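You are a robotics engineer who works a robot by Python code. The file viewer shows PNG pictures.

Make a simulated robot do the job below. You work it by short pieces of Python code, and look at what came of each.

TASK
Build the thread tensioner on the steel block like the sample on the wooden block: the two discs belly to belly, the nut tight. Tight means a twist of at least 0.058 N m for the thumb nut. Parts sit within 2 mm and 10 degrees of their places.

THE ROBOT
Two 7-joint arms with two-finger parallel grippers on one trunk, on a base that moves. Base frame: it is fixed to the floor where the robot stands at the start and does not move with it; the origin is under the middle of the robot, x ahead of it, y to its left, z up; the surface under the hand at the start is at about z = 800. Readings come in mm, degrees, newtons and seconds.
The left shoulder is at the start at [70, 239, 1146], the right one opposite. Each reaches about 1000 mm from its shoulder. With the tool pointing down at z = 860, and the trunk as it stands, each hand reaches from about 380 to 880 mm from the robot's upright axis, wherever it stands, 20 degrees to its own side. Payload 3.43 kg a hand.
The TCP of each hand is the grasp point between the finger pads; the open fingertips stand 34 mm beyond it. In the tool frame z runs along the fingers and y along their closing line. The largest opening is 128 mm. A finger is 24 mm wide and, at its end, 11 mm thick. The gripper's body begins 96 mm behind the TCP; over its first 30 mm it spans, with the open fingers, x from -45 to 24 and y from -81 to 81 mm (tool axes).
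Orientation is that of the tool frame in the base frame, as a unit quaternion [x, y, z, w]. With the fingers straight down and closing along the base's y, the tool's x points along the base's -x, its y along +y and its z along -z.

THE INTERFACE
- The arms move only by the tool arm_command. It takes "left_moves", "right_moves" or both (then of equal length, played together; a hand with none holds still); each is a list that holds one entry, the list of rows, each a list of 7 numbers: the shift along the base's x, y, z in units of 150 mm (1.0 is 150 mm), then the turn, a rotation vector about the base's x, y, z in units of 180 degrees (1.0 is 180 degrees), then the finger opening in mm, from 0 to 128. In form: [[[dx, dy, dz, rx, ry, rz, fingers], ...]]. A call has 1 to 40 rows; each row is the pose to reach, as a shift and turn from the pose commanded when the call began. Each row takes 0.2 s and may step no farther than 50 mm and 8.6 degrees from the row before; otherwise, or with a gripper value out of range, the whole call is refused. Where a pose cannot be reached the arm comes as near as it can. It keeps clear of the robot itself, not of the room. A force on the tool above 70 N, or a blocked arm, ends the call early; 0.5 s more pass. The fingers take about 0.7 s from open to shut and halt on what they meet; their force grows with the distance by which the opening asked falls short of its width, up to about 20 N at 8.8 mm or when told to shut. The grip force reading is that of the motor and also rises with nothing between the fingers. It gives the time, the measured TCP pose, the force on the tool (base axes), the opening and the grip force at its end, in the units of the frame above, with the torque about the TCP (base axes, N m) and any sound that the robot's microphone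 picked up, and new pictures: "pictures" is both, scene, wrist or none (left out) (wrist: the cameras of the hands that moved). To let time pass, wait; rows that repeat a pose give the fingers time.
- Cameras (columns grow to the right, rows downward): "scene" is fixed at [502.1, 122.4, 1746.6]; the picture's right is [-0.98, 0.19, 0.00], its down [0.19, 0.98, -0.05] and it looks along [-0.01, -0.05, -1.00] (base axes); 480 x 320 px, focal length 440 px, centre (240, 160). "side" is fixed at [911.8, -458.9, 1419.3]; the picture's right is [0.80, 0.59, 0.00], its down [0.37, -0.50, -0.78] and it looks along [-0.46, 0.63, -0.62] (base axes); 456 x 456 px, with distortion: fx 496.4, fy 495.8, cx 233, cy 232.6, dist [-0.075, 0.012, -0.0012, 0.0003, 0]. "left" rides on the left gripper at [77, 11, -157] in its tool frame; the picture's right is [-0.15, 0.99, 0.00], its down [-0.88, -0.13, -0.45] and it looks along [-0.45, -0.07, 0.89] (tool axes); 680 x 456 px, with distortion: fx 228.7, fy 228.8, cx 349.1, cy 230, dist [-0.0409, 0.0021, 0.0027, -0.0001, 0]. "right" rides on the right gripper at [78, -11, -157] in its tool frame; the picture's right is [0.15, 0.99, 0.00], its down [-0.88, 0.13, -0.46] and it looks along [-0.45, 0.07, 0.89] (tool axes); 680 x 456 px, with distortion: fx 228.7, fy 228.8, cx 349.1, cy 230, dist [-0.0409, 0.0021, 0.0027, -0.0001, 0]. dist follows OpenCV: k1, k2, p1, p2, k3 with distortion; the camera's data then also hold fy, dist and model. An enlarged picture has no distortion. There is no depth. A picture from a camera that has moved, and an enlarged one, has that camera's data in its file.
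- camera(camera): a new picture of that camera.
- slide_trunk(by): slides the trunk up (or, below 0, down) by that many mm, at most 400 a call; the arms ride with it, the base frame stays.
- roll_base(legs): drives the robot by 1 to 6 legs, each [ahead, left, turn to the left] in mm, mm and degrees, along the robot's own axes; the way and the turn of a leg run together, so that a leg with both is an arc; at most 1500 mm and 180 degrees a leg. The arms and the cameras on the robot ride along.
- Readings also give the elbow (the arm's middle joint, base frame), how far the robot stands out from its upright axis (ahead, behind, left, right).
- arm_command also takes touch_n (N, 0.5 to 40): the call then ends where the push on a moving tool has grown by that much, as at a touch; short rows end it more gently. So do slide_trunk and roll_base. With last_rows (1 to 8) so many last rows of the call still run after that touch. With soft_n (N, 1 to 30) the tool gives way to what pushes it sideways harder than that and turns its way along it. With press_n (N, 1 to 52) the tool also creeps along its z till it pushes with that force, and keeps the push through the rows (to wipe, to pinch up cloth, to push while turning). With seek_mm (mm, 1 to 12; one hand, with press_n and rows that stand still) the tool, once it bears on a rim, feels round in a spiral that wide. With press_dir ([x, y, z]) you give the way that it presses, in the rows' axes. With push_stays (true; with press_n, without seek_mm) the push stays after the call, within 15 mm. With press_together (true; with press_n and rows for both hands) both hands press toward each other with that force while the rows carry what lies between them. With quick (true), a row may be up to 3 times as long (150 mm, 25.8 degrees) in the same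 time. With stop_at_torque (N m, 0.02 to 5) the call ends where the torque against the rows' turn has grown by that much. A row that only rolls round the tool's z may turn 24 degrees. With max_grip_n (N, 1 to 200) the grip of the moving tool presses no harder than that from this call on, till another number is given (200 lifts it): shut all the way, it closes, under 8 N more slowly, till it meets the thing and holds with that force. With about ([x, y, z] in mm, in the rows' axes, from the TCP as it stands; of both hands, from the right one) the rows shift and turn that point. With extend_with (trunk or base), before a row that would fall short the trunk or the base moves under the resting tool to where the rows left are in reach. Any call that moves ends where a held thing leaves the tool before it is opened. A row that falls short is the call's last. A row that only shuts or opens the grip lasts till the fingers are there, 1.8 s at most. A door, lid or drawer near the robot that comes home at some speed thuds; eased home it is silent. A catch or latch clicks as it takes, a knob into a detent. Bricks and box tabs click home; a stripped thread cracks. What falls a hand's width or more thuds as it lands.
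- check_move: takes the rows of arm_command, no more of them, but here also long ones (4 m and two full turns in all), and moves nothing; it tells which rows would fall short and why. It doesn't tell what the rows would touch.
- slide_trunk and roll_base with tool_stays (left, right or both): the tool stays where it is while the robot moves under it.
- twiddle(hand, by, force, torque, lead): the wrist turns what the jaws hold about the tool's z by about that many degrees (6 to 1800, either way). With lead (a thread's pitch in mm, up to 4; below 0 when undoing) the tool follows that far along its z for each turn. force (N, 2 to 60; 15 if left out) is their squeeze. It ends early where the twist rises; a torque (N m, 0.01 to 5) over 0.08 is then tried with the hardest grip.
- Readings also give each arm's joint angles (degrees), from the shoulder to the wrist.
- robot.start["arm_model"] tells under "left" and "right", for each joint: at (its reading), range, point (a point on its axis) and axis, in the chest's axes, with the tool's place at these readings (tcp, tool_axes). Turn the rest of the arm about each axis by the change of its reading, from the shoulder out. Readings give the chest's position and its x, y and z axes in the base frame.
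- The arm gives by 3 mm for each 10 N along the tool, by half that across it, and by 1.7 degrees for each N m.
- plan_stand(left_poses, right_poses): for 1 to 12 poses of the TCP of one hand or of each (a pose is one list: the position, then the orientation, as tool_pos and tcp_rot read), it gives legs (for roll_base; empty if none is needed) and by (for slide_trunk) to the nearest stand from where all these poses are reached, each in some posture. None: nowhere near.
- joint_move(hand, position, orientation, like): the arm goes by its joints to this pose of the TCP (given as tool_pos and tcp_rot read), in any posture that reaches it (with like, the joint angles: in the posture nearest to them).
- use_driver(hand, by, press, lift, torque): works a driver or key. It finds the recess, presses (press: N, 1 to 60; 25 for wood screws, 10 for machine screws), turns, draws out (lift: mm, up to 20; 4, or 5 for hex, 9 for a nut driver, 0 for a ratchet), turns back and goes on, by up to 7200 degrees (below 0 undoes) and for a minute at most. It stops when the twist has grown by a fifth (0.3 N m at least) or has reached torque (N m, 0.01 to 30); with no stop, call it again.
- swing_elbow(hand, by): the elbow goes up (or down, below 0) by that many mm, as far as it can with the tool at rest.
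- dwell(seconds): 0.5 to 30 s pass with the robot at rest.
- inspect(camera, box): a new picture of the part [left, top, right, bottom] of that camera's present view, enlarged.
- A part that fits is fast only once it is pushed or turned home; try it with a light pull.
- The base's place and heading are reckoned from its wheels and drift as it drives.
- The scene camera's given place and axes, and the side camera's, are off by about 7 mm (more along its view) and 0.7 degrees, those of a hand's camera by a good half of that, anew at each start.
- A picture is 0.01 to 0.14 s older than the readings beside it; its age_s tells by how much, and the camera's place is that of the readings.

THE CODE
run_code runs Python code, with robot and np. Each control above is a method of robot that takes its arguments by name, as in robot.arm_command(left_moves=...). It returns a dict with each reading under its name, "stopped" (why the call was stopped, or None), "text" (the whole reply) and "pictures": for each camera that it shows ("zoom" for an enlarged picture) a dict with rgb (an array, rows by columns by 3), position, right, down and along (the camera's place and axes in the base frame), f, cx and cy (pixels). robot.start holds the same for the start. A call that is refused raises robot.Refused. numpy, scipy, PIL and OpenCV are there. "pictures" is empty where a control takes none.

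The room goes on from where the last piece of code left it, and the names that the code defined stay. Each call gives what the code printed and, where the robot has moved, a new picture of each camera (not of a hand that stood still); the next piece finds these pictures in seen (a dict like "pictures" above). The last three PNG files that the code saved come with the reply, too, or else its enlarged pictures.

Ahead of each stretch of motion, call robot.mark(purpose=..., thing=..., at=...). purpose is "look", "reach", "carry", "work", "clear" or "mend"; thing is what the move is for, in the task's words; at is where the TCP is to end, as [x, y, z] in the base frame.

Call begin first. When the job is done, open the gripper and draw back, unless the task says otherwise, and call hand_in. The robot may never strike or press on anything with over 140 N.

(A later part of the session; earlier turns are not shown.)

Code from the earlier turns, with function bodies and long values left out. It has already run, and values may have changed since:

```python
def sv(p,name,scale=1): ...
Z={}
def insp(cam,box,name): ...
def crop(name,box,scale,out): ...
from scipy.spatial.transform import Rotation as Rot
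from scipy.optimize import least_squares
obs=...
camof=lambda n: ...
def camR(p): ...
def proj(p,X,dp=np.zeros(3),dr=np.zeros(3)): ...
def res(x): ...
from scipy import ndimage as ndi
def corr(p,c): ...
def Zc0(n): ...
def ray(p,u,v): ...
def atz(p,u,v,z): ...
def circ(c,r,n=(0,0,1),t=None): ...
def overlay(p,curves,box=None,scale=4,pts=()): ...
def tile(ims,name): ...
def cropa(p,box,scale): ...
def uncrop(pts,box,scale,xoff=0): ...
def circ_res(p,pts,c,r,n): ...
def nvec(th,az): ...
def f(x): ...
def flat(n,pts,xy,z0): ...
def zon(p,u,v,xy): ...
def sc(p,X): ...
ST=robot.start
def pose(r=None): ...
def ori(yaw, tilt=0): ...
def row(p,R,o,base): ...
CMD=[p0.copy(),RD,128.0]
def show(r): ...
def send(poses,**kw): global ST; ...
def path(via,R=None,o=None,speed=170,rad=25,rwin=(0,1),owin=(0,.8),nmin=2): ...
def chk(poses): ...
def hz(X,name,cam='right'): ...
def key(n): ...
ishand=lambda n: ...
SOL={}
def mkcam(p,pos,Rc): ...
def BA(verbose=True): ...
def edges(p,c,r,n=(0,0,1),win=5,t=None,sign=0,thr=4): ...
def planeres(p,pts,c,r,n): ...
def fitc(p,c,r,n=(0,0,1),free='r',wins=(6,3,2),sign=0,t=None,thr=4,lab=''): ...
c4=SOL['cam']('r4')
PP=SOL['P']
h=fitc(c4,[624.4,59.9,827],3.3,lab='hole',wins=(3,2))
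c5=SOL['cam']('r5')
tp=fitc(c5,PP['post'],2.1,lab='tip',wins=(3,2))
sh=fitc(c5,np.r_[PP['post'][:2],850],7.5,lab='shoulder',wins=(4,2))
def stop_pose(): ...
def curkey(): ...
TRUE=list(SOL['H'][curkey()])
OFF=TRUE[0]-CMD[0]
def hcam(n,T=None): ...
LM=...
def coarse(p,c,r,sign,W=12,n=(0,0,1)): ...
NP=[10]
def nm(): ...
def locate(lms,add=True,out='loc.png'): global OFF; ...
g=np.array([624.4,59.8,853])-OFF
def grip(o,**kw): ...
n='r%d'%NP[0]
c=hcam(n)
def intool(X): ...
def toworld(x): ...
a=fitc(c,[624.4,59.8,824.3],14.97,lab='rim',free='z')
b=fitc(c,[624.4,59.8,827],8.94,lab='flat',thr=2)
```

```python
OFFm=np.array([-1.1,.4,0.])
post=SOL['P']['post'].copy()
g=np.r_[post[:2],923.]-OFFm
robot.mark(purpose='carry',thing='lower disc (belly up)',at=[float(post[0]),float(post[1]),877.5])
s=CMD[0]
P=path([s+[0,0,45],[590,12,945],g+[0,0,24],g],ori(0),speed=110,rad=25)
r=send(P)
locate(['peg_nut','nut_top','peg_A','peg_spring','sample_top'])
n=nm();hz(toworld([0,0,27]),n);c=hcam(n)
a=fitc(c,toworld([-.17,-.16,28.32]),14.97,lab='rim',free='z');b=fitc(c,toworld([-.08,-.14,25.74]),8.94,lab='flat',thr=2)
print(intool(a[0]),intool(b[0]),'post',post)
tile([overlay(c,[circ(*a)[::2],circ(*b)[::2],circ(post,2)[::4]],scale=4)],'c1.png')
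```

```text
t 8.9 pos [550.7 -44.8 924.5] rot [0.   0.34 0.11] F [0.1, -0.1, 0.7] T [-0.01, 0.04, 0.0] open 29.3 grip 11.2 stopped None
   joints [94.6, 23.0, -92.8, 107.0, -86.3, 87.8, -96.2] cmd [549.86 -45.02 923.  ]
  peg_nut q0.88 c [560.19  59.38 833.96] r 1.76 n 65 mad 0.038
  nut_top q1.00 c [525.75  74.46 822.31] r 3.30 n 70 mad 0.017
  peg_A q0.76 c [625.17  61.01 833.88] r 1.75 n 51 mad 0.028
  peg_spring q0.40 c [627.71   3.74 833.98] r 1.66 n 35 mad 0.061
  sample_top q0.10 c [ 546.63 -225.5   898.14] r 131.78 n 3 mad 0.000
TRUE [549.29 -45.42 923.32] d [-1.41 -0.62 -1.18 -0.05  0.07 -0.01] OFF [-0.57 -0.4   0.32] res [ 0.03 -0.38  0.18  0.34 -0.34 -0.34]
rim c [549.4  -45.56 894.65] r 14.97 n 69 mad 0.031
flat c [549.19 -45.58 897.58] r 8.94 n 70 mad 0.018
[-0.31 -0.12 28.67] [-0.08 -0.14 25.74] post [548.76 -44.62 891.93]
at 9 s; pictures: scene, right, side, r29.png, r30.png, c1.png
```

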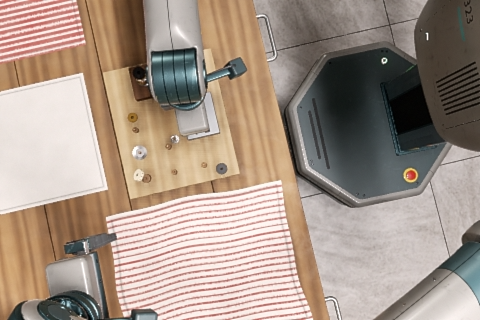

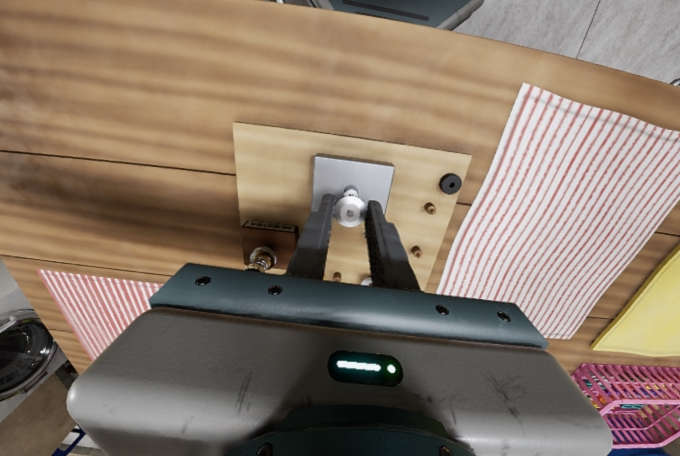

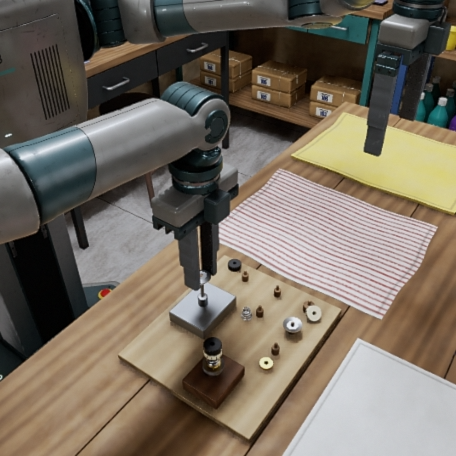

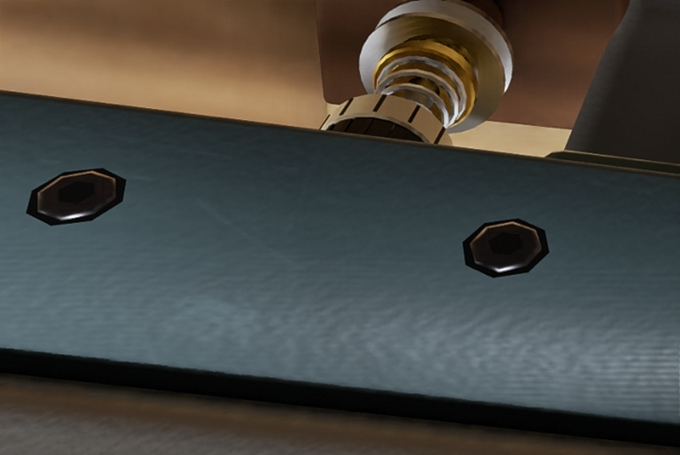

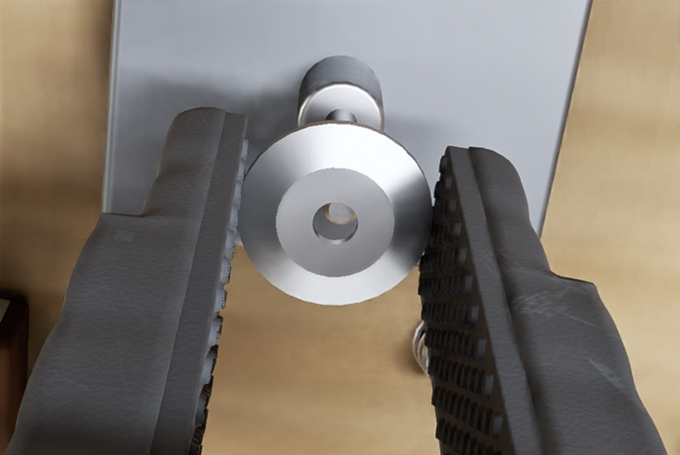

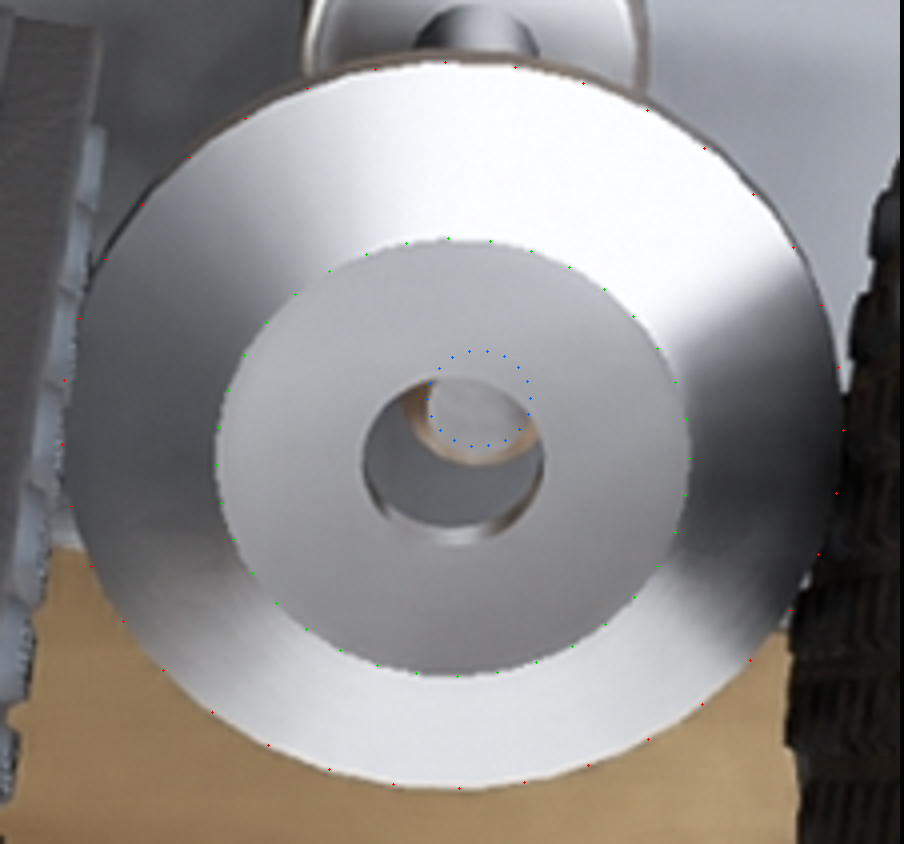

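```python
def descend(dxy,dz,entry=8,step0=1.5,tail=(2.5,1.5,1.0,.6),touch=3,R=None):
    zs=[];z=0
    while z<min(entry,dz-sum(tail))-step0/2: z+=step0;zs.append(z)
    mid=dz-sum(tail)-z
    if mid>.5:
        k=int(np.ceil(mid/5));zs+=list(z+mid*np.arange(1,k+1)/k)
    z=dz-sum(tail)
    for t in tail: z+=t;zs.append(z)
    s=CMD[0].copy()
    return send([(s+[dxy[0],dxy[1],-z],R or CMD[1],CMD[2]) for z in zs],touch_n=touch)
r=descend([-.3,.75],923.32-27.3-850.3)
locate(['peg_nut','nut_top','peg_A','post'])
n='r%d'%NP[0];n=nm();hz(toworld([0,0,15]),n);hz([549,-45,855],'si8','side')
```

```text
time: 11.3
left_tool_pos: [707.9, 223.7, 1107.1]
left_tcp_rot: [0.0, 1.0, -0.001, 0.0]
left_ft_force: [-0.2, 0.4, -0.5]
left_wrist_torque: [0.0, -0.01, -0.02]
left_opening: 128.0
left_grip_force: 0.0
left_joint angles: [96.9, 27.4, -68.0, 70.6, 87.2, -115.6, 43.8]
left_elbow: [458.9, 410.6, 1199.7]
right_tool_pos: [548.7, -44.7, 907.0]
right_tcp_rot: [-0.001, 1.0, 0.0, -0.002]
right_ft_force: [0.5, 2.3, 0.0]
right_wrist_torque: [0.04, -0.05, -0.01]
right_opening: 29.3
right_grip_force: 11.4
right_joint angles: [93.1, 22.9, -93.5, 107.2, -88.1, 86.9, -95.9]
right_elbow: [477.0, -376.3, 1162.5]
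right joints allow a turn about the tool's z of: [270.0, -70.0]
trunk travel left (down, up): [-623.0, 317.0]
robot x, y, heading: [1.1, -2.3, 0.1]
stands out: [767.0, 299.0, 496.0, 440.0]
chest position: [5.3, 1.6, 1142.8]
chest axes: [[1.0, 0.0001, -0.005], [-0.0001, 1.0, -0.0006], [0.005, 0.0006, 1.0]]
stopped in row 9 (right hand): the force on the tool changed by as much as was asked; the commanded pose now lies on the row's line, as far along as the tool got
t 11.3 pos [548.7 -44.7 907. ] rot [0.   0.23 0.11] F [0.5, 2.3, 0.0] T [0.04, -0.05, -0.01] open 29.3 grip 11.4 stopped stopped in row 9 (right hand): the force on the tool changed by as much as was asked; the commanded pose now lies on the row's line, as far along as the tool got
   joints [93.1, 22.9, -93.5, 107.2, -88.1, 86.9, -95.9] cmd [548.7 -44.7 907. ]
  peg_nut q0.85 c [560.16  59.03 833.96] r 1.77 n 61 mad 0.032
  nut_top q1.00 c [525.64  74.02 822.31] r 3.31 n 68 mad 0.015
  peg_A q0.76 c [625.38  60.66 833.88] r 1.76 n 50 mad 0.026
  post q0.97 c [549.49 -44.4  891.93] r 2.01 n 72 mad 0.016
TRUE [548.43 -44.84 906.01] d [-0.27 -0.14 -0.99 -0.    0.03 -0.07] OFF [-0.27 -0.14 -0.99] res [-0.34 -0.03  0.4   0.6  -0.1  -0.56  0.01 -0.15]
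at 11 s; pictures: scene, right, side, loc.png, r35.png, si8.png
```

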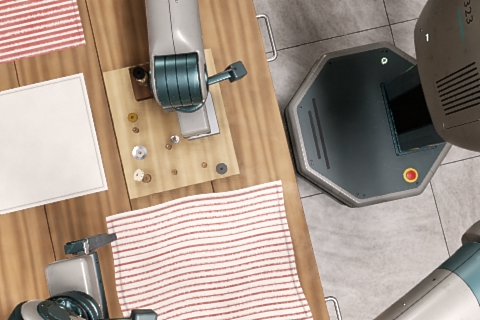

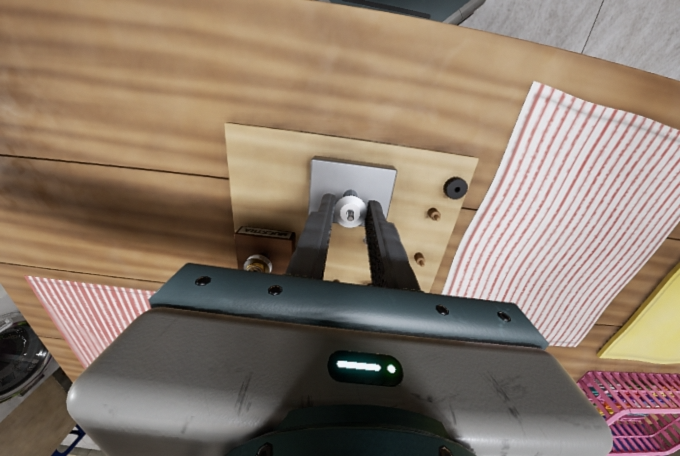

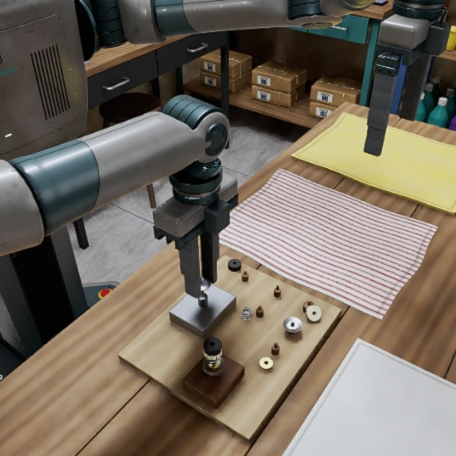

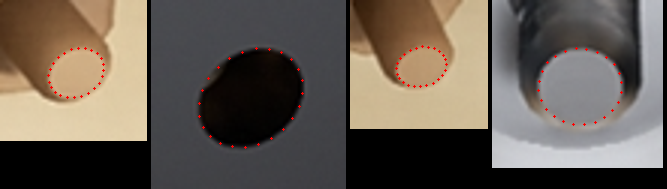

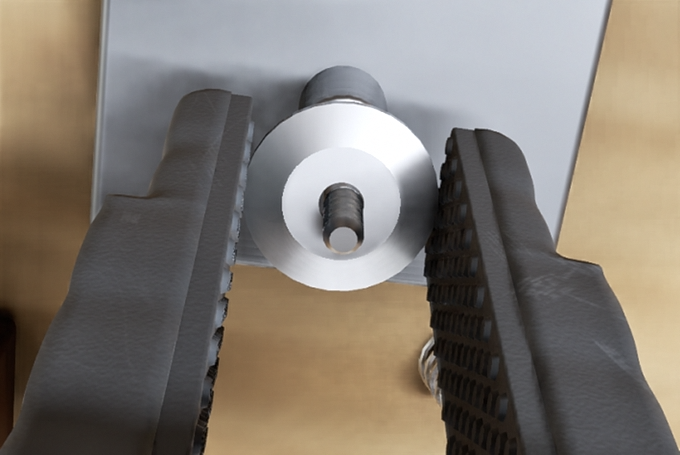

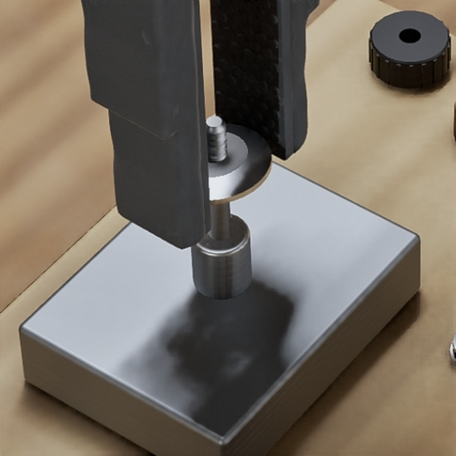

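```python
r=descend([.3,.45],28.2,entry=0,touch=6)
locate(['peg_nut','nut_top','peg_A','post'])
n=nm();hz(toworld([0,0,15]),n);hz([549,-45,855],'si8','side')
c=hcam(n)
a=fitc(c,toworld([-.17,-.16,28.32]),14.97,lab='rim',free='z');b=fitc(c,toworld([-.08,-.14,25.74]),8.94,lab='flat',thr=2)
```

```text
t 13.3 pos [550.1 -43.6 880.3] rot [0.   0.34 0.11] F [0.1, 0.0, 0.6] T [0.01, -0.01, -0.04] open 29.3 grip 11.6 stopped None
   joints [90.8, 22.7, -94.8, 106.8, -90.6, 85.5, -95.9] cmd [549.   -44.25 878.8 ]
  peg_nut q0.82 c [559.82  58.55 833.96] r 1.77 n 54 mad 0.018
  nut_top q1.00 c [525.35  73.45 822.31] r 3.30 n 72 mad 0.002
  peg_A q0.72 c [624.74  60.17 833.88] r 1.75 n 47 mad 0.012
  post q0.99 c [549.08 -44.55 891.93] r 1.99 n 72 mad 0.012
TRUE [549.2  -44.04 878.85] d [-0.9  -0.44 -1.45  0.01  0.04 -0.08] OFF [0.2  0.21 0.05] res [-0.45 -0.5   0.6   0.86 -0.15 -0.34 -0.05 -0.18]
rim c [547.58 -44.37 854.72] r 14.97 n 50 mad 0.098
flat c [548.9  -44.21 853.11] r 9.05 n 65 mad 0.067
at 13 s; pictures: scene, right, side, loc.png, r40.png, si8.png
```

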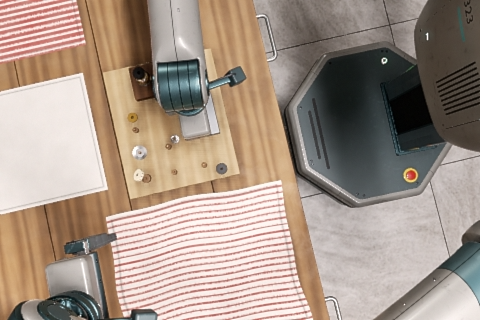

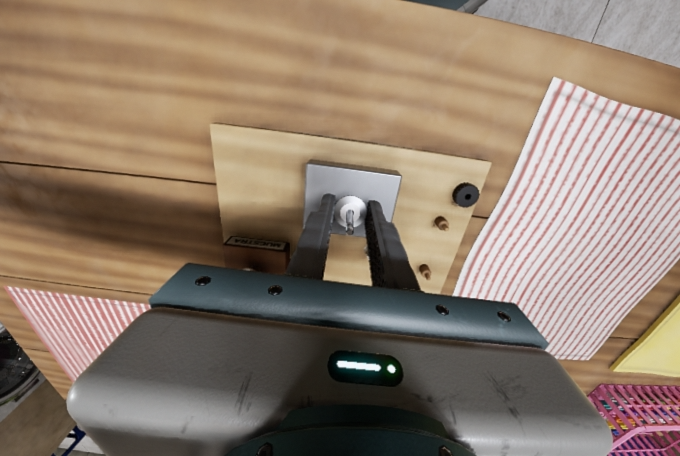

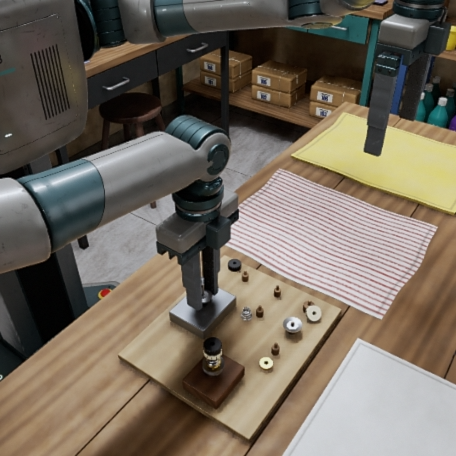

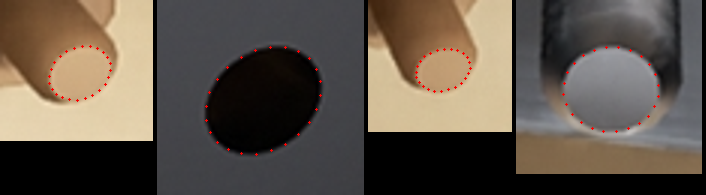

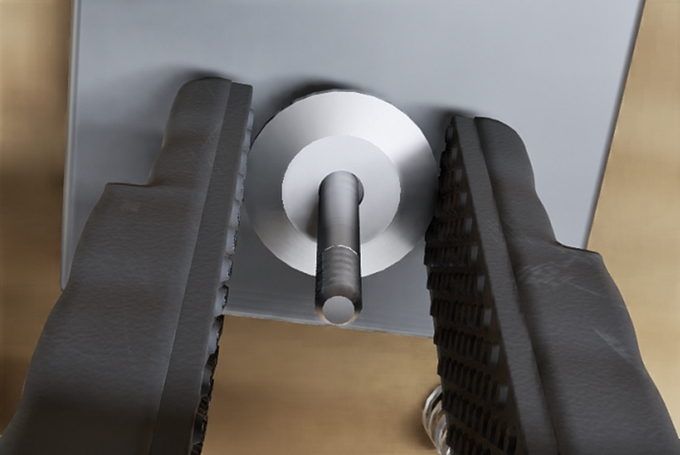

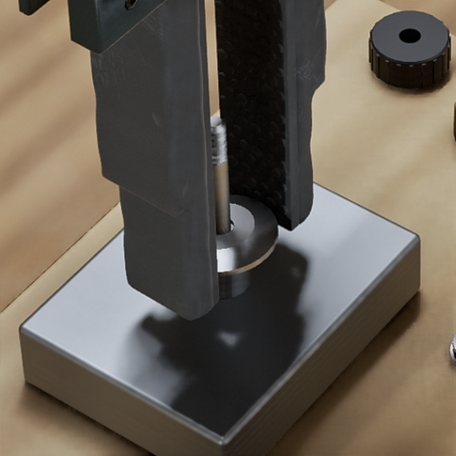

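```python
robot.mark(purpose='clear',thing='lower disc (belly up)',at=[549,-44,895])
r=grip(42)
OFFm=np.array([-.1,.2,0.])
gB=np.array([685.4,6.35,858.4]);g=gB-OFFm;s=CMD[0]
P=path([s+[2,0,24],g+[0,0,38],g],ori(25),speed=120,rad=22,rwin=(.25,.8))
chk(P)
robot.mark(purpose='reach',thing='upper disc (belly down)',at=gB.tolist())
r=send(P)
locate(['peg_nut','nut_top','peg_A','post','sample_top','washer_top','peg_spring','peg_B'])
n='r%d'%NP[0];c=hcam(n)
a=fitc(c,[685.4,6.35,829.2],14.97,lab='rim',free='z');b=fitc(c,[685.4,6.35,826.7],9,lab='flat',thr=2);print(intool(a[0]),intool(b[0]))
n=nm();hz([549,-45,860],n)
```

```text
t 13.9 pos [548.1 -42.8 878.8] rot [0.   0.34 0.11] F [-0.3, 0.0, 0.5] T [-0.03, 0.01, 0.01] open 42.4 grip 0.2 stopped None
   joints [90.7, 22.6, -94.9, 106.7, -90.7, 85.4, -95.9] cmd [549.   -44.25 878.8 ]
every row is in reach
t 16.3 pos [685.8   5.2 858.3] rot [-0.12  0.23 24.96] F [0.0, 0.5, 0.4] T [0.0, 0.01, 0.01] open 42.4 grip 0.0 stopped None
   joints [88.1, 9.4, -94.1, 72.0, -90.5, 85.3, -142.3] cmd [685.5    6.15 858.4 ]
  peg_nut q0.92 c [560.54  58.68 833.96] r 1.77 n 69 mad 0.027
  nut_top q1.00 c [526.33  73.65 822.31] r 3.30 n 72 mad 0.011
  peg_A q0.93 c [625.51  60.2  833.88] r 1.78 n 69 mad 0.023
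post failed
  sample_top q1.00 c [ 644.85 -139.67  898.14] r 3.34 n 67 mad 0.006
  washer_top q0.94 c [689.62 -71.71 818.55] r 3.44 n 65 mad 0.015
  peg_spring q1.00 c [626.71   5.17 833.98] r 1.82 n 72 mad 0.009
  peg_B q0.99 c [686.74   6.54 833.86] r 1.79 n 72 mad 0.031
TRUE [684.83   5.71 857.82] d [-0.97  0.51 -0.48  0.03  0.13  0.06] OFF [-0.67 -0.44 -0.58] res [-0.47  0.05  0.93  0.81  0.15 -0.28 -0.17  0.12 -0.01  0.9  -0.94 -0.47  0.97 -1.4 ]
rim c [685.58   6.36 828.87] r 14.97 n 65 mad 0.018
flat c [685.5    6.32 826.7 ] r 8.93 n 64 mad 0.016
[-1.13  0.26 28.94] [-1.06  0.26 31.11]
at 16 s; pictures: scene, right, side, r48.png, loc.png, r49.png
```

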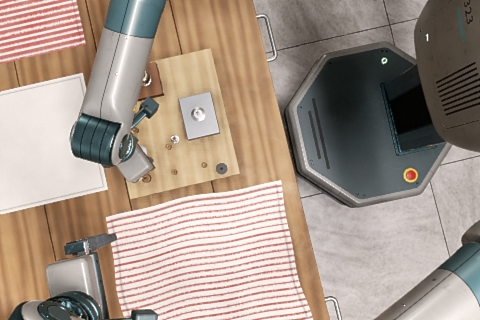

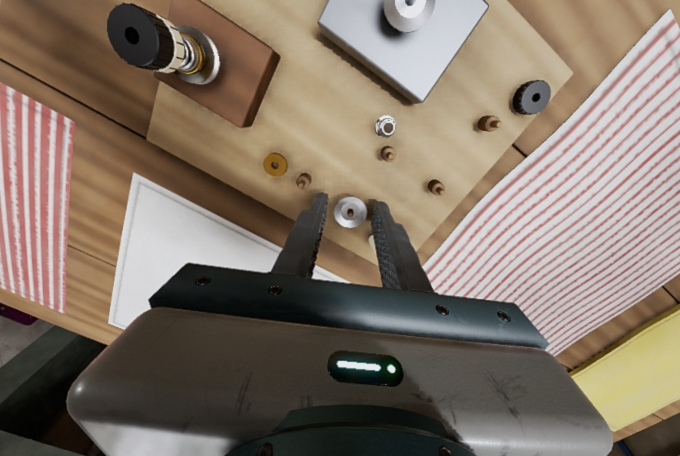

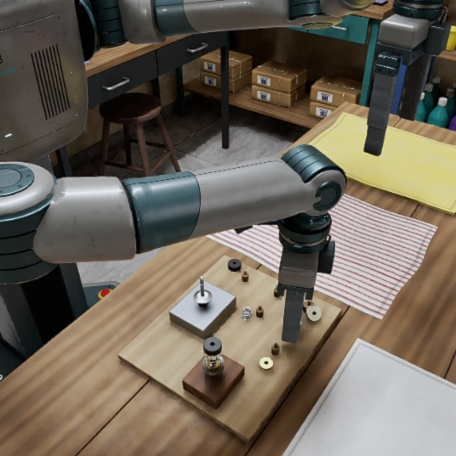

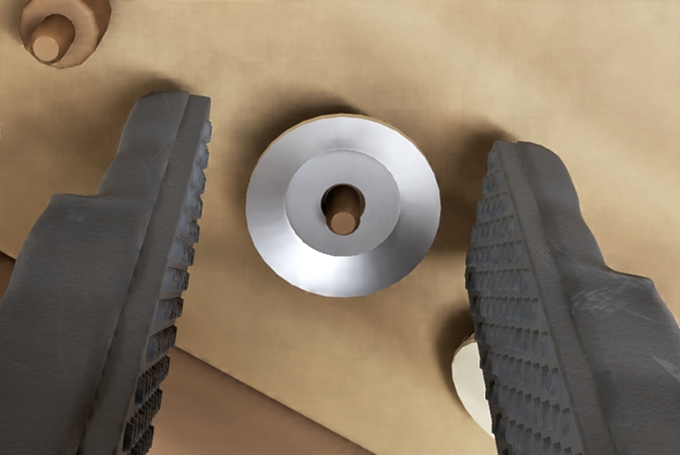

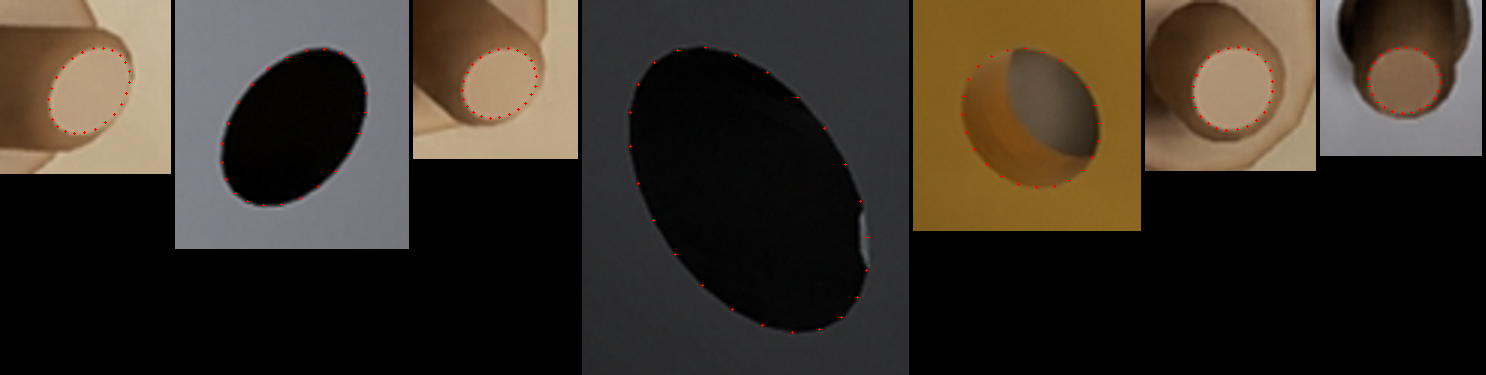

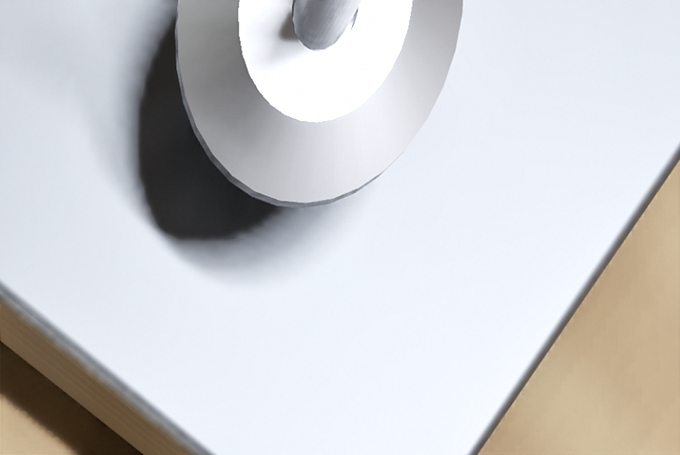

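```python
import time;t=time.time();BA();print(time.time()-t)
TRUE[:]=SOL['H'][curkey()]
c=hcam('r48');a=fitc(c,[685.5,6.35,829.],14.97,lab='rim',free='z');b=fitc(c,[685.5,6.35,826.7],9,lab='flat',thr=2);print(intool(a[0]),intool(b[0]))
hz([549,-45,860],'si9','side');cs=SOL['cam']('si9')
a=fitc(cs,[548.8,-44.6,849.5],14.97,lab='A rim side',wins=(3,2));b=fitc(cs,[548.8,-44.6,852],8.94,lab='A flat side',wins=(3,2))
c=hcam('r49');a2=fitc(c,[548.8,-44.6,849.5],14.97,lab='A rim');b2=fitc(c,[548.8,-44.6,852],8.94,lab='A flat')
tile([overlay(cs,[circ(*a)[::2],circ(*b)[::2]],scale=5)],'c1.png')
```

```text
mount [  77.77  -12.13 -158.34] [ 0.    0.   -0.09] F [-0.39 -0.11  1.8 ] N [-0.72 -0.34  1.85 -0.03  0.06  0.19]
r3 [ 486.76 -188.39 1145.35] [-0.14  0.41  0.95  0.1  -0.05 -0.01]
r10 [625.77  63.86 888.72] [-0.53 -0.64  3.32 -0.1  -0.16  0.11]
r18 [624.1   58.96 855.74] [-0.4  -0.54  1.94  0.01 -0.09  0.09]
r24 [623.5   59.33 855.59] [-0.4   0.53  2.19  0.07 -0.05  0.09]
r27 [549.48 -44.75 924.76] [-1.22  0.05  0.26 -0.03  0.06  0.03]
r34 [548.61 -44.3  907.62] [-0.09  0.4   0.62  0.08  0.05 -0.02]
r39 [549.49 -43.36 880.4 ] [-0.61  0.24  0.1   0.17  0.07  0.01]
r48 [684.02   5.08 860.75] [-1.78 -0.12  2.45  0.08  0.12  0.13]
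post [549.19 -43.63 890.66]
peg_spring [625.74   5.3  832.75]
peg_washer [686.54 -43.02 832.52]
peg_nut [560.08  58.49 833.12]
peg_A [624.51  59.94 832.71]
peg_B [685.3    6.61 832.63]
peg_dial [684.02  61.41 832.83]
sample_top [ 644.18 -139.02  895.64]
nut_top [526.07  73.44 821.87]
washer_top [688.24 -71.06 816.85]
dial_face [700.12  50.34 823.32]
spring_top [609.65  -8.54 827.64]
rms 1.5215921949585036 [(('post', 'si5'), array([ 5.87, -4.49])), (('post', 'r2'), array([2.28, 0.19])), (('post', 'l3'), array([2.84, 1.61])), (('peg_nut', 'si5'), array([2.29, 0.98])), (('peg_A', 'sc2'), array([-2.64, -0.38])), (('peg_dial', 'l1'), array([-2.27, -1.82])), (('peg_dial', 'r10'), array([6.07, 0.98])), (('sample_top', 'si2'), array([-2.83,  3.52])), (('sample_top', 'l2'), array([4.89, 1.2 ])), (('sample_top', 'r1'), array([-2.81, -0.07])), (('nut_top', 'si5'), array([ 4.84, -0.18])), (('nut_top', 'l3'), array([-3.97,  1.34])), (('nut_top', 'r2'), array([-3.15, -0.58])), (('washer_top', 'l1'), array([-0.11, -2.02])), (('washer_top', 'sc6'), array([3.26, 0.54])), (('F', 'r3'), array([-4.12,  1.6 ])), (('F', 'r3'), array([-3.91,  0.09])), (('F', 'r4'), array([-4.22, -0.92])), (('F', 'si7'), array([-4.6 , -1.43])), (('F', 'si7'), array([-4.08, -2.28]))]
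7.43346643447876
rim c [685.67   6.87 826.51] r 14.97 n 65 mad 0.024
flat c [684.79   6.28 826.7 ] r 8.83 n 64 mad 0.017
[-2.44  0.89 34.23] [-1.39  0.73 34.05]
A rim side c [549.45 -44.76 849.5 ] r 14.97 n 64 mad 0.042
A flat side c [549.47 -44.77 852.  ] r 8.95 n 61 mad 0.028
A rim c [549.4  -43.84 849.5 ] r 14.92 n 35 mad 0.022
A flat c [549.49 -43.78 852.  ] r 8.92 n 37 mad 0.011
at 16 s; pictures: si9.png, c1.png
```

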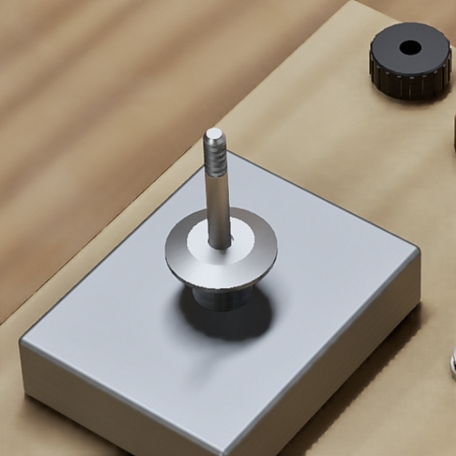

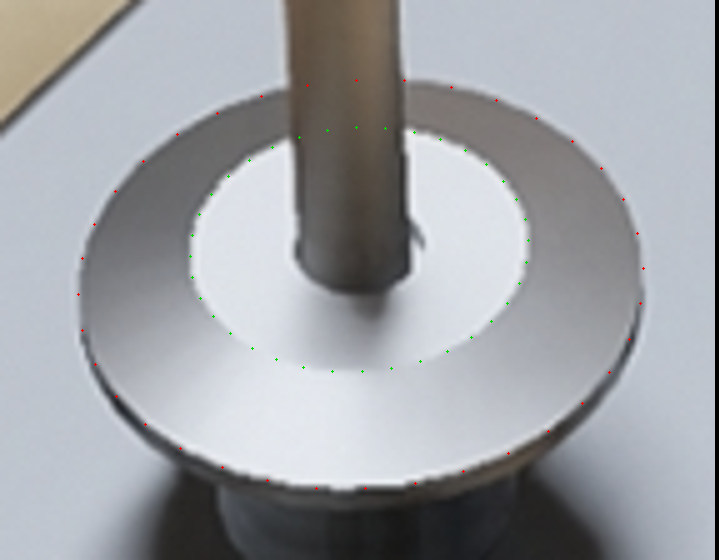

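```python
import scipy.optimize as so
def BA2():
    global least_squares
    least_squares=lambda f,x0,**k: so.least_squares(f,x0,method='lm',x_scale=1.0,ftol=1e-6)
    try: BA()
    finally: least_squares=so.least_squares
    if curkey() in SOL['H']: TRUE[:]=SOL['H'][curkey()]
t=time.time();BA2();print(time.time()-t)
c=hcam('r48');a=fitc(c,[685.5,6.35,829.],14.97,lab='rim',free='z');b=fitc(c,[685.5,6.35,826.7],9,lab='flat',thr=2);print(intool(a[0]),intool(b[0]))
cs=SOL['cam']('si9')
a=fitc(cs,[548.8,-44.6,849.5],14.97,lab='A rim side',wins=(3,2));b=fitc(cs,[548.8,-44.6,852],8.94,lab='A flat side',wins=(3,2))
c=hcam('r49');a2=fitc(c,[548.8,-44.6,849.5],14.97,lab='A rim');b2=fitc(c,[548.8,-44.6,852],8.94,lab='A flat')
```

```text
mount [  79.39  -12.59 -163.25] [ 0.11 -0.13 -0.23] F [-0.24  0.69 -0.  ] N [-0.12 -0.4   0.48 -0.08  0.06  0.14]
r3 [ 487.15 -188.59 1144.13] [ 0.25  0.21 -0.27  0.03 -0.09  0.05]
r10 [626.81  64.24 886.84] [ 0.51 -0.26  1.44 -0.03 -0.05  0.06]
r18 [625.17  59.33 853.64] [ 0.67 -0.17 -0.16 -0.   -0.01  0.04]
r24 [624.56  59.69 853.5 ] [0.66 0.89 0.1  0.06 0.01 0.04]
r27 [549.57 -45.41 924.12] [-1.13 -0.61 -0.38 -0.09  0.   -0.03]
r34 [548.83 -44.87 906.8 ] [ 0.13 -0.17 -0.2  -0.02  0.03 -0.08]
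r39 [549.6  -44.07 879.62] [-0.5  -0.47 -0.68  0.    0.01 -0.09]
r48 [685.07   5.67 858.58] [-0.73  0.47  0.28  0.01  0.1   0.07]
post [549.16 -44.65 892.71]
peg_spring [626.03   4.84 834.85]
peg_washer [686.93 -43.54 834.8 ]
peg_nut [560.    58.19 834.83]
peg_A [624.78  59.7  834.73]
peg_B [685.72   6.25 834.76]
peg_dial [684.51  61.   834.89]
sample_top [ 644.37 -139.26  898.94]
nut_top [525.71  73.27 823.04]
washer_top [688.76 -71.64 819.42]
dial_face [700.58  50.07 825.39]
spring_top [609.88  -9.05 829.81]
rms 0.6891764677877747 [(('peg_A', 'si3'), array([ 0.62, -2.88])), (('peg_A', 'sc2'), array([-2.34, -0.25])), (('peg_dial', 'l1'), array([-2.04, -0.23])), (('peg_dial', 'r10'), array([2.61, 0.2 ]))]
1.5803396701812744
rim c [685.9    6.34 829.47] r 14.97 n 65 mad 0.022
flat c [686.02   6.44 826.7 ] r 8.96 n 64 mad 0.015
[-1.21  0.26 29.1 ] [-1.38  0.3  31.87]
A rim side c [548.82 -44.05 849.5 ] r 15.26 n 37 mad 0.115
A flat side c [548.28 -43.44 852.  ] r 8.97 n 61 mad 0.028
A rim c [548.6  -44.59 849.5 ] r 15.14 n 35 mad 0.019
A flat c [548.67 -44.51 852.  ] r 9.05 n 37 mad 0.010
at 16 s; pictures: none, as the robot has not moved
```

```python
r=grip(0,max_grip_n=12)
post=SOL['P']['post'].copy()
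n=nm();hz(toworld([0,0,30]),n);c=hcam(n)
a=fitc(c,toworld([-1.2,0,29.1]),14.97,lab='rim',wins=(8,3,2));hb=intool(a[0]);print(hb)
assert 27<r['right_opening']<31
OFFm=np.array([0,-.1,.5])
want=np.r_[post[:2],892.7+3]-(Rot.from_rotvec(np.radians([0,.3,0]))*ori(0)).apply([hb[0],hb[1],32.9])
g=want-OFFm;s=CMD[0]
robot.mark(purpose='carry',thing='upper disc (belly down)',at=[float(want[0]),float(want[1]),886.5])
r=send(path([s+[0,0,42],[620,-18,945],g+[0,0,18],g],ori(0),speed=110,rad=25,rwin=(.15,.8)))
OFF=OFFm
locate(['peg_nut','nut_top','peg_A'])
n=nm();hz(toworld([0,0,27]),n);c=hcam(n)
a=fitc(c,toworld(hb),14.97,lab='rim');b=fitc(c,toworld(hb+[0,0,2.2]),8.94,lab='flat',thr=2)
print(intool(a[0]),intool(b[0]),'post',post)
tile([overlay(c,[circ(*a)[::2],circ(*b)[::2],circ(post,2)[::4]],scale=3)],'c1.png')
```

```text
t 17.5 pos [685.4   5.  858.1] rot [ 0.   -0.12 25.07] F [-0.4, -0.3, 0.1] T [0.0, 0.0, -0.01] open 28.0 grip 12.5 stopped None
   joints [88.1, 9.7, -94.1, 72.6, -90.8, 84.9, -141.9] cmd [685.5    6.15 858.4 ]
rim c [686.36   6.1  829.47] r 15.01 n 58 mad 0.036
[-1.52 -0.14 29.1 ]
t 20.0 pos [547.3 -44.1 928.8] rot [0.   0.23 0.23] F [0.5, 0.6, -0.2] T [0.03, 0.03, 0.01] open 28.0 grip 12.0 stopped None
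   joints [95.2, 23.0, -92.6, 107.3, -85.7, 87.9, -96.2] cmd [547.82 -44.4  928.11]
  peg_nut q0.90 c [560.5   58.33 834.83] r 1.74 n 65 mad 0.042
  nut_top q1.00 c [526.24  73.49 823.04] r 3.29 n 70 mad 0.005
  peg_A q0.76 c [625.44  59.71 834.73] r 1.72 n 53 mad 0.030
TRUE [547.22 -44.26 928.44] d [-0.08 -0.16 -0.36 -0.03 -0.    0.05] OFF [-0.6   0.15  0.33] res [-0.19  0.3  -0.27 -0.18  0.46 -0.2 ]
rim c [548.64 -44.41 899.33] r 14.99 n 63 mad 0.032
flat c [548.59 -44.42 897.13] r 8.96 n 70 mad 0.019
[-1.54 -0.15 29.1 ] [-1.49 -0.16 31.3 ] post [549.16 -44.65 892.71]
at 20 s; pictures: scene, right, side, loc.png, r54.png, c1.png
```

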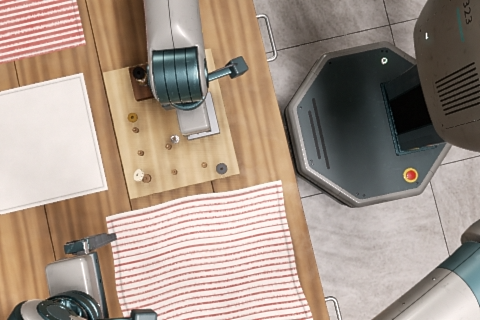

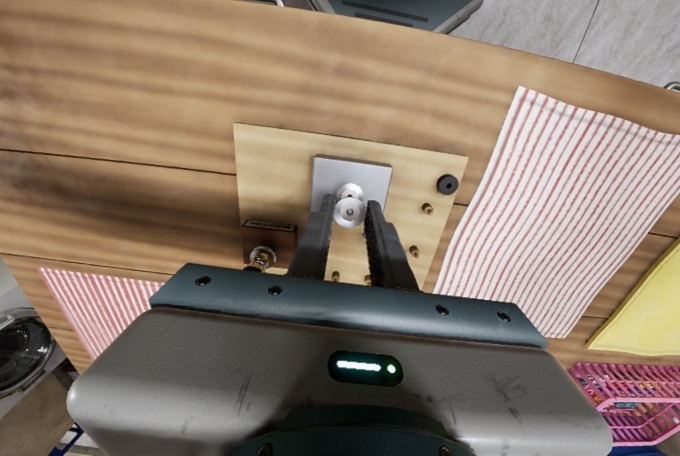

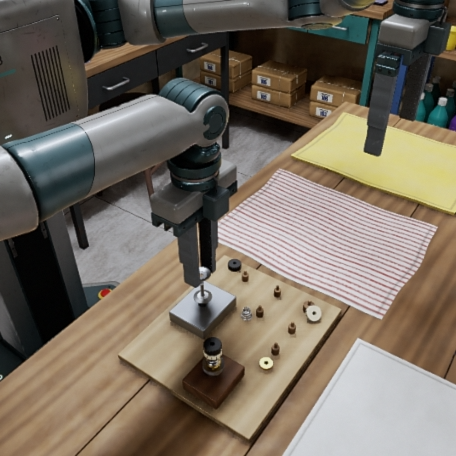

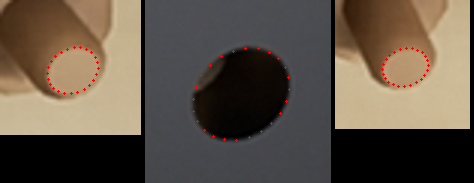

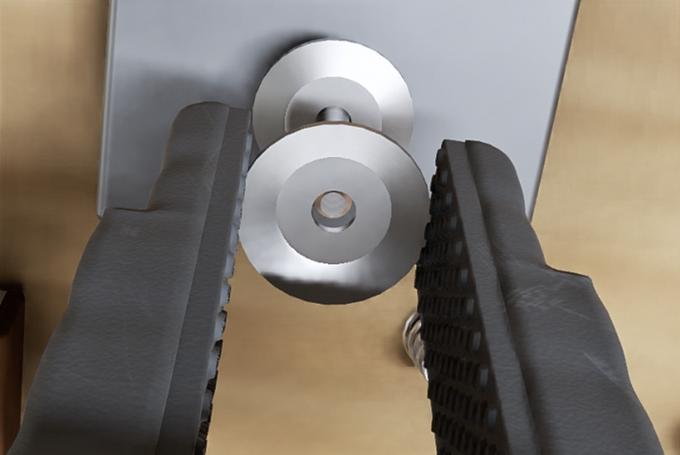

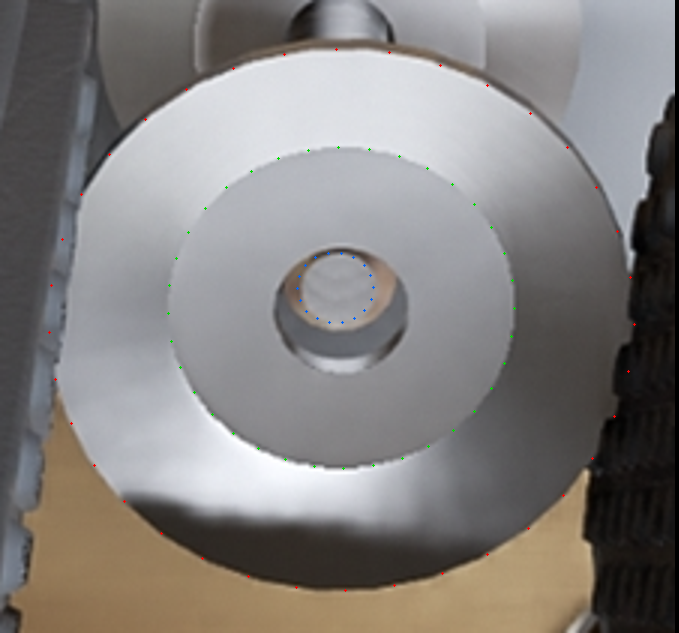

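```python
r=descend([.45,-.1],41.4,entry=6,touch=6)
locate(['peg_nut','nut_top','peg_A','post'])
n=nm();hz(toworld([0,0,15]),n);hz([549,-45,855],'si8','side')
c=hcam(n)
a=fitc(c,toworld(hb),14.98,lab='rim',free='z');b=fitc(c,toworld(hb+[0,0,2.2]),8.94,lab='flat',thr=2)
```

```text
t 23.4 pos [547.1 -43.5 887.7] rot [ 0.11  0.23 -0.23] F [-0.4, 0.3, 0.3] T [0.0, -0.03, 0.02] open 28.0 grip 12.0 stopped None
   joints [91.8, 22.9, -94.5, 107.2, -89.6, 85.7, -95.5] cmd [548.27 -44.5  886.71]
  peg_nut q0.81 c [559.67  58.73 834.83] r 1.76 n 57 mad 0.032
  nut_top q1.00 c [525.43  73.86 823.04] r 3.30 n 72 mad 0.003
  peg_A q0.71 c [624.62  60.23 834.73] r 1.76 n 48 mad 0.024
  post q1.00 c [548.65 -44.07 892.71] r 1.99 n 72 mad 0.003
TRUE [547.82 -44.5  887.46] d [ 0.72 -1.   -0.24 -0.02  0.05  0.06] OFF [-0.45  0.    0.76] res [ 0.07  0.24 -0.14  0.11  0.28 -0.7  -0.27  0.24]
rim c [549.23 -44.6  858.4 ] r 14.98 n 47 mad 0.028
flat c [549.13 -44.62 856.16] r 8.97 n 56 mad 0.018
at 23 s; pictures: scene, right, side, loc.png, r59.png, si8.png
```

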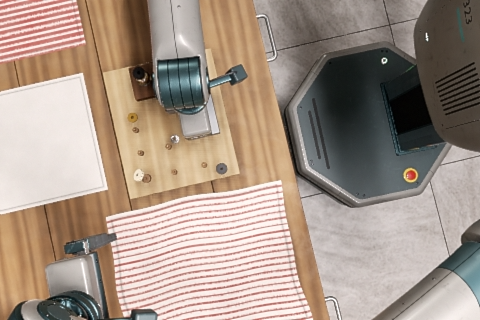

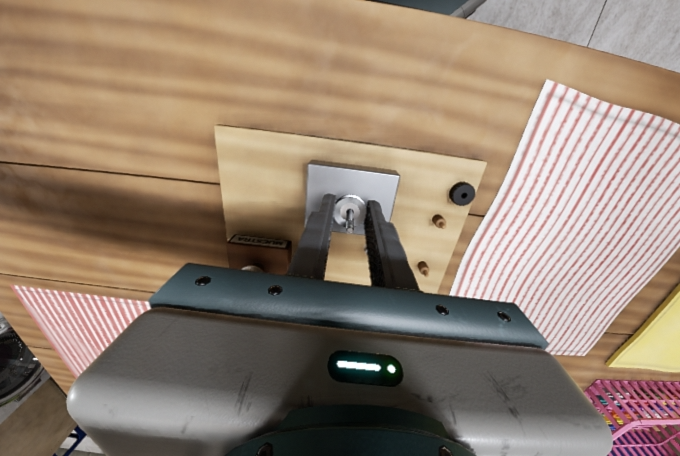

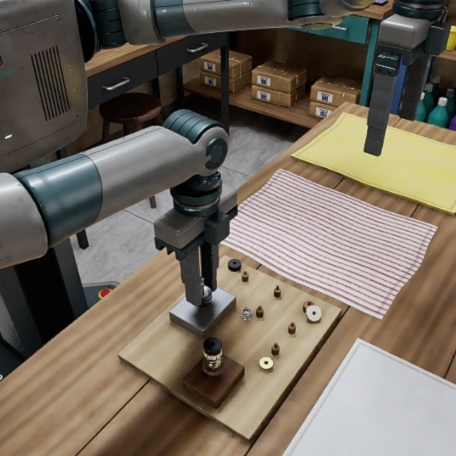

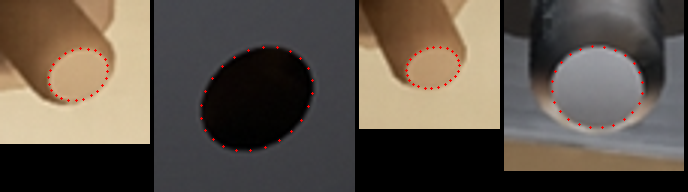

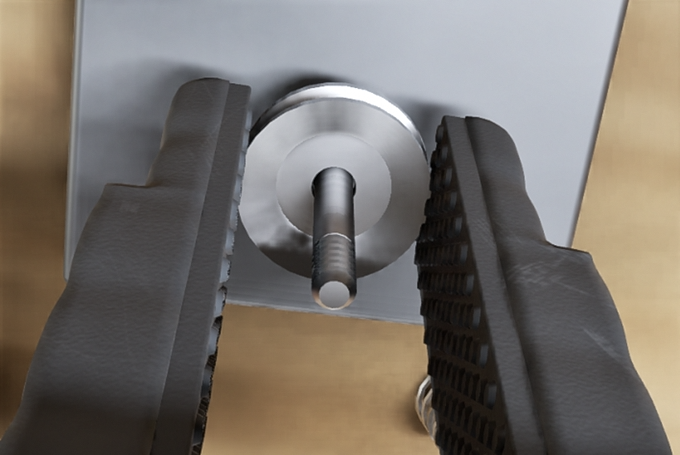

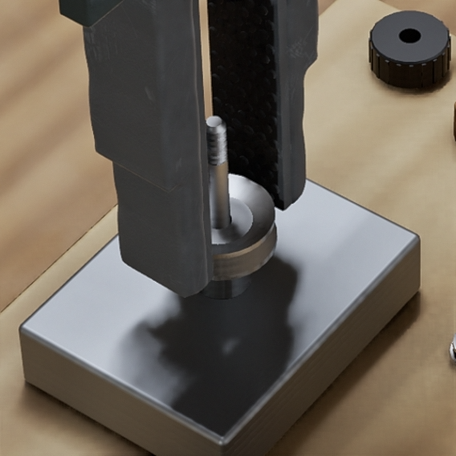

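```python
PP=SOL['P'];CAM=SOL['cam']
print('wood corner',atz(CAM('sc3'),154,266,832.5),atz(CAM('l2'),470,316,832.5))
print('steel corners',atz(CAM('sc4'),137,294,833),atz(CAM('l3'),423,370,833),atz(CAM('sc4'),83,52,833))
def zscan(p,xy,r,z0,z1,half=50,far=False):
    im=np.asarray(p['rgb']).astype(float)
    d=p['position'][:2]-xy;az=np.arctan2(d[1],d[0])+(np.pi if far else 0);t=az+np.radians(np.linspace(-half,half,25))
    zs=np.arange(z0,z1,.1);V=np.array([[ndi.map_coordinates(im[...,k],proj(p,circ(np.r_[xy,z],r,t=t)).T[::-1],order=1) for k in range(3)] for z in zs])
    G=np.median(np.linalg.norm(ndi.gaussian_filter1d(V,2,axis=0,order=1),axis=1),axis=1)
    return [(round(float(zs[i]),1),round(float(G[i]),1)) for i in range(1,len(zs)-1) if G[i]>G[i-1] and G[i]>=G[i+1] and G[i]>.2*G.max()]
print('washer flange',zscan(CAM('si6'),PP['washer_top'][:2],10.4,808,823))
print('washer bore',zscan(CAM('r46'),PP['washer_top'][:2],3.4,806,823,far=True,half=30))
print('nut bore',zscan(CAM('r14'),PP['nut_top'][:2],3.3,806,826,far=True,half=30))
print('nut side',zscan(CAM('si9'),PP['nut_top'][:2],12,806,826))
for rr in (15,10.4,12.5,12): print('sample',rr,zscan(CAM('r9'),PP['sample_top'][:2],rr,845,902,half=35))
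c=CAM('r47');sp=PP['spring_top']
tile([overlay(c,[circ(sp,5.1)[::3],circ(np.r_[sp[:2],812.3],8.7)[::3]],scale=5),overlay(CAM('si4'),[circ(sp,5.1)[::3],circ(np.r_[sp[:2],812.3],8.7)[::3]],scale=5)],'c1.png')
```

```text
wood corner [ 672.66 -104.01  832.5 ] [ 673.55 -104.45  832.5 ]
steel corners [582.46   0.22 833.  ] [582.48  -0.19 833.  ] [584.08 -87.88 833.  ]
washer flange [(816.0, 12.1), (818.7, 8.9), (819.9, 21.1)]
washer bore [(812.0, 3.2), (815.9, 1.5), (819.4, 6.6)]
nut bore [(823.1, 21.7)]
nut side [(808.4, 4.7), (808.6, 4.7), (809.4, 3.6), (810.3, 4.9), (810.7, 5.4), (812.5, 3.4), (822.6, 4.6), (822.8, 3.8), (823.0, 3.4), (823.8, 10.4)]
sample 15 [(849.6, 15.3), (851.2, 30.0), (854.4, 14.5), (856.1, 12.9), (857.7, 15.7), (867.5, 10.7), (867.8, 16.6), (868.9, 9.5), (869.2, 12.7), (870.5, 8.6), (870.7, 8.4), (870.9, 8.5), (872.2, 12.7), (873.2, 8.7), (873.4, 9.3), (873.7, 12.4), (873.9, 16.2), (876.5, 11.1), (877.2, 13.0), (877.8, 10.4), (878.2, 16.7), (881.6, 8.0), (882.1, 8.0), (882.5, 8.2), (883.7, 14.4), (890.5, 32.2)]
sample 10.4 [(846.5, 30.4), (849.7, 16.0), (851.5, 11.1), (853.2, 11.0), (862.2, 18.4), (863.3, 24.0), (864.8, 25.3), (866.3, 11.1), (866.6, 11.1), (867.9, 20.0), (868.7, 10.6), (869.7, 21.4), (872.5, 16.7), (873.1, 22.0), (873.7, 10.2), (874.2, 19.9), (877.1, 11.7), (878.0, 14.0), (878.7, 7.7), (879.6, 21.2), (886.7, 37.7)]
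sample 12.5 [(846.9, 11.5), (848.6, 28.6), (851.9, 15.8), (853.5, 11.5), (855.2, 13.6), (864.4, 13.3), (865.4, 16.8), (866.9, 13.6), (868.3, 11.6), (868.5, 11.0), (869.7, 13.2), (869.9, 17.0), (870.6, 9.9), (870.8, 11.0), (871.4, 13.7), (871.6, 20.0), (874.3, 11.2), (874.9, 20.2), (875.1, 18.1), (875.6, 12.9), (876.0, 16.8), (876.3, 13.0), (879.0, 10.1), (879.8, 11.0), (880.4, 8.6), (881.4, 22.1), (888.4, 37.5)]
sample 12 [(846.4, 10.3), (848.1, 28.8), (851.4, 16.0), (853.0, 11.4), (854.6, 13.2), (863.9, 16.1), (865.0, 19.6), (866.4, 16.8), (867.8, 10.1), (868.0, 11.3), (869.5, 14.5), (870.0, 9.5), (870.4, 10.7), (870.8, 11.6), (871.2, 18.4), (873.8, 12.3), (874.4, 19.1), (874.6, 20.3), (875.1, 11.6), (875.5, 16.5), (878.6, 9.2), (879.1, 8.0), (879.4, 9.2), (880.0, 10.9), (881.0, 21.6), (888.0, 38.5)]
at 23 s; pictures: c1.png
```

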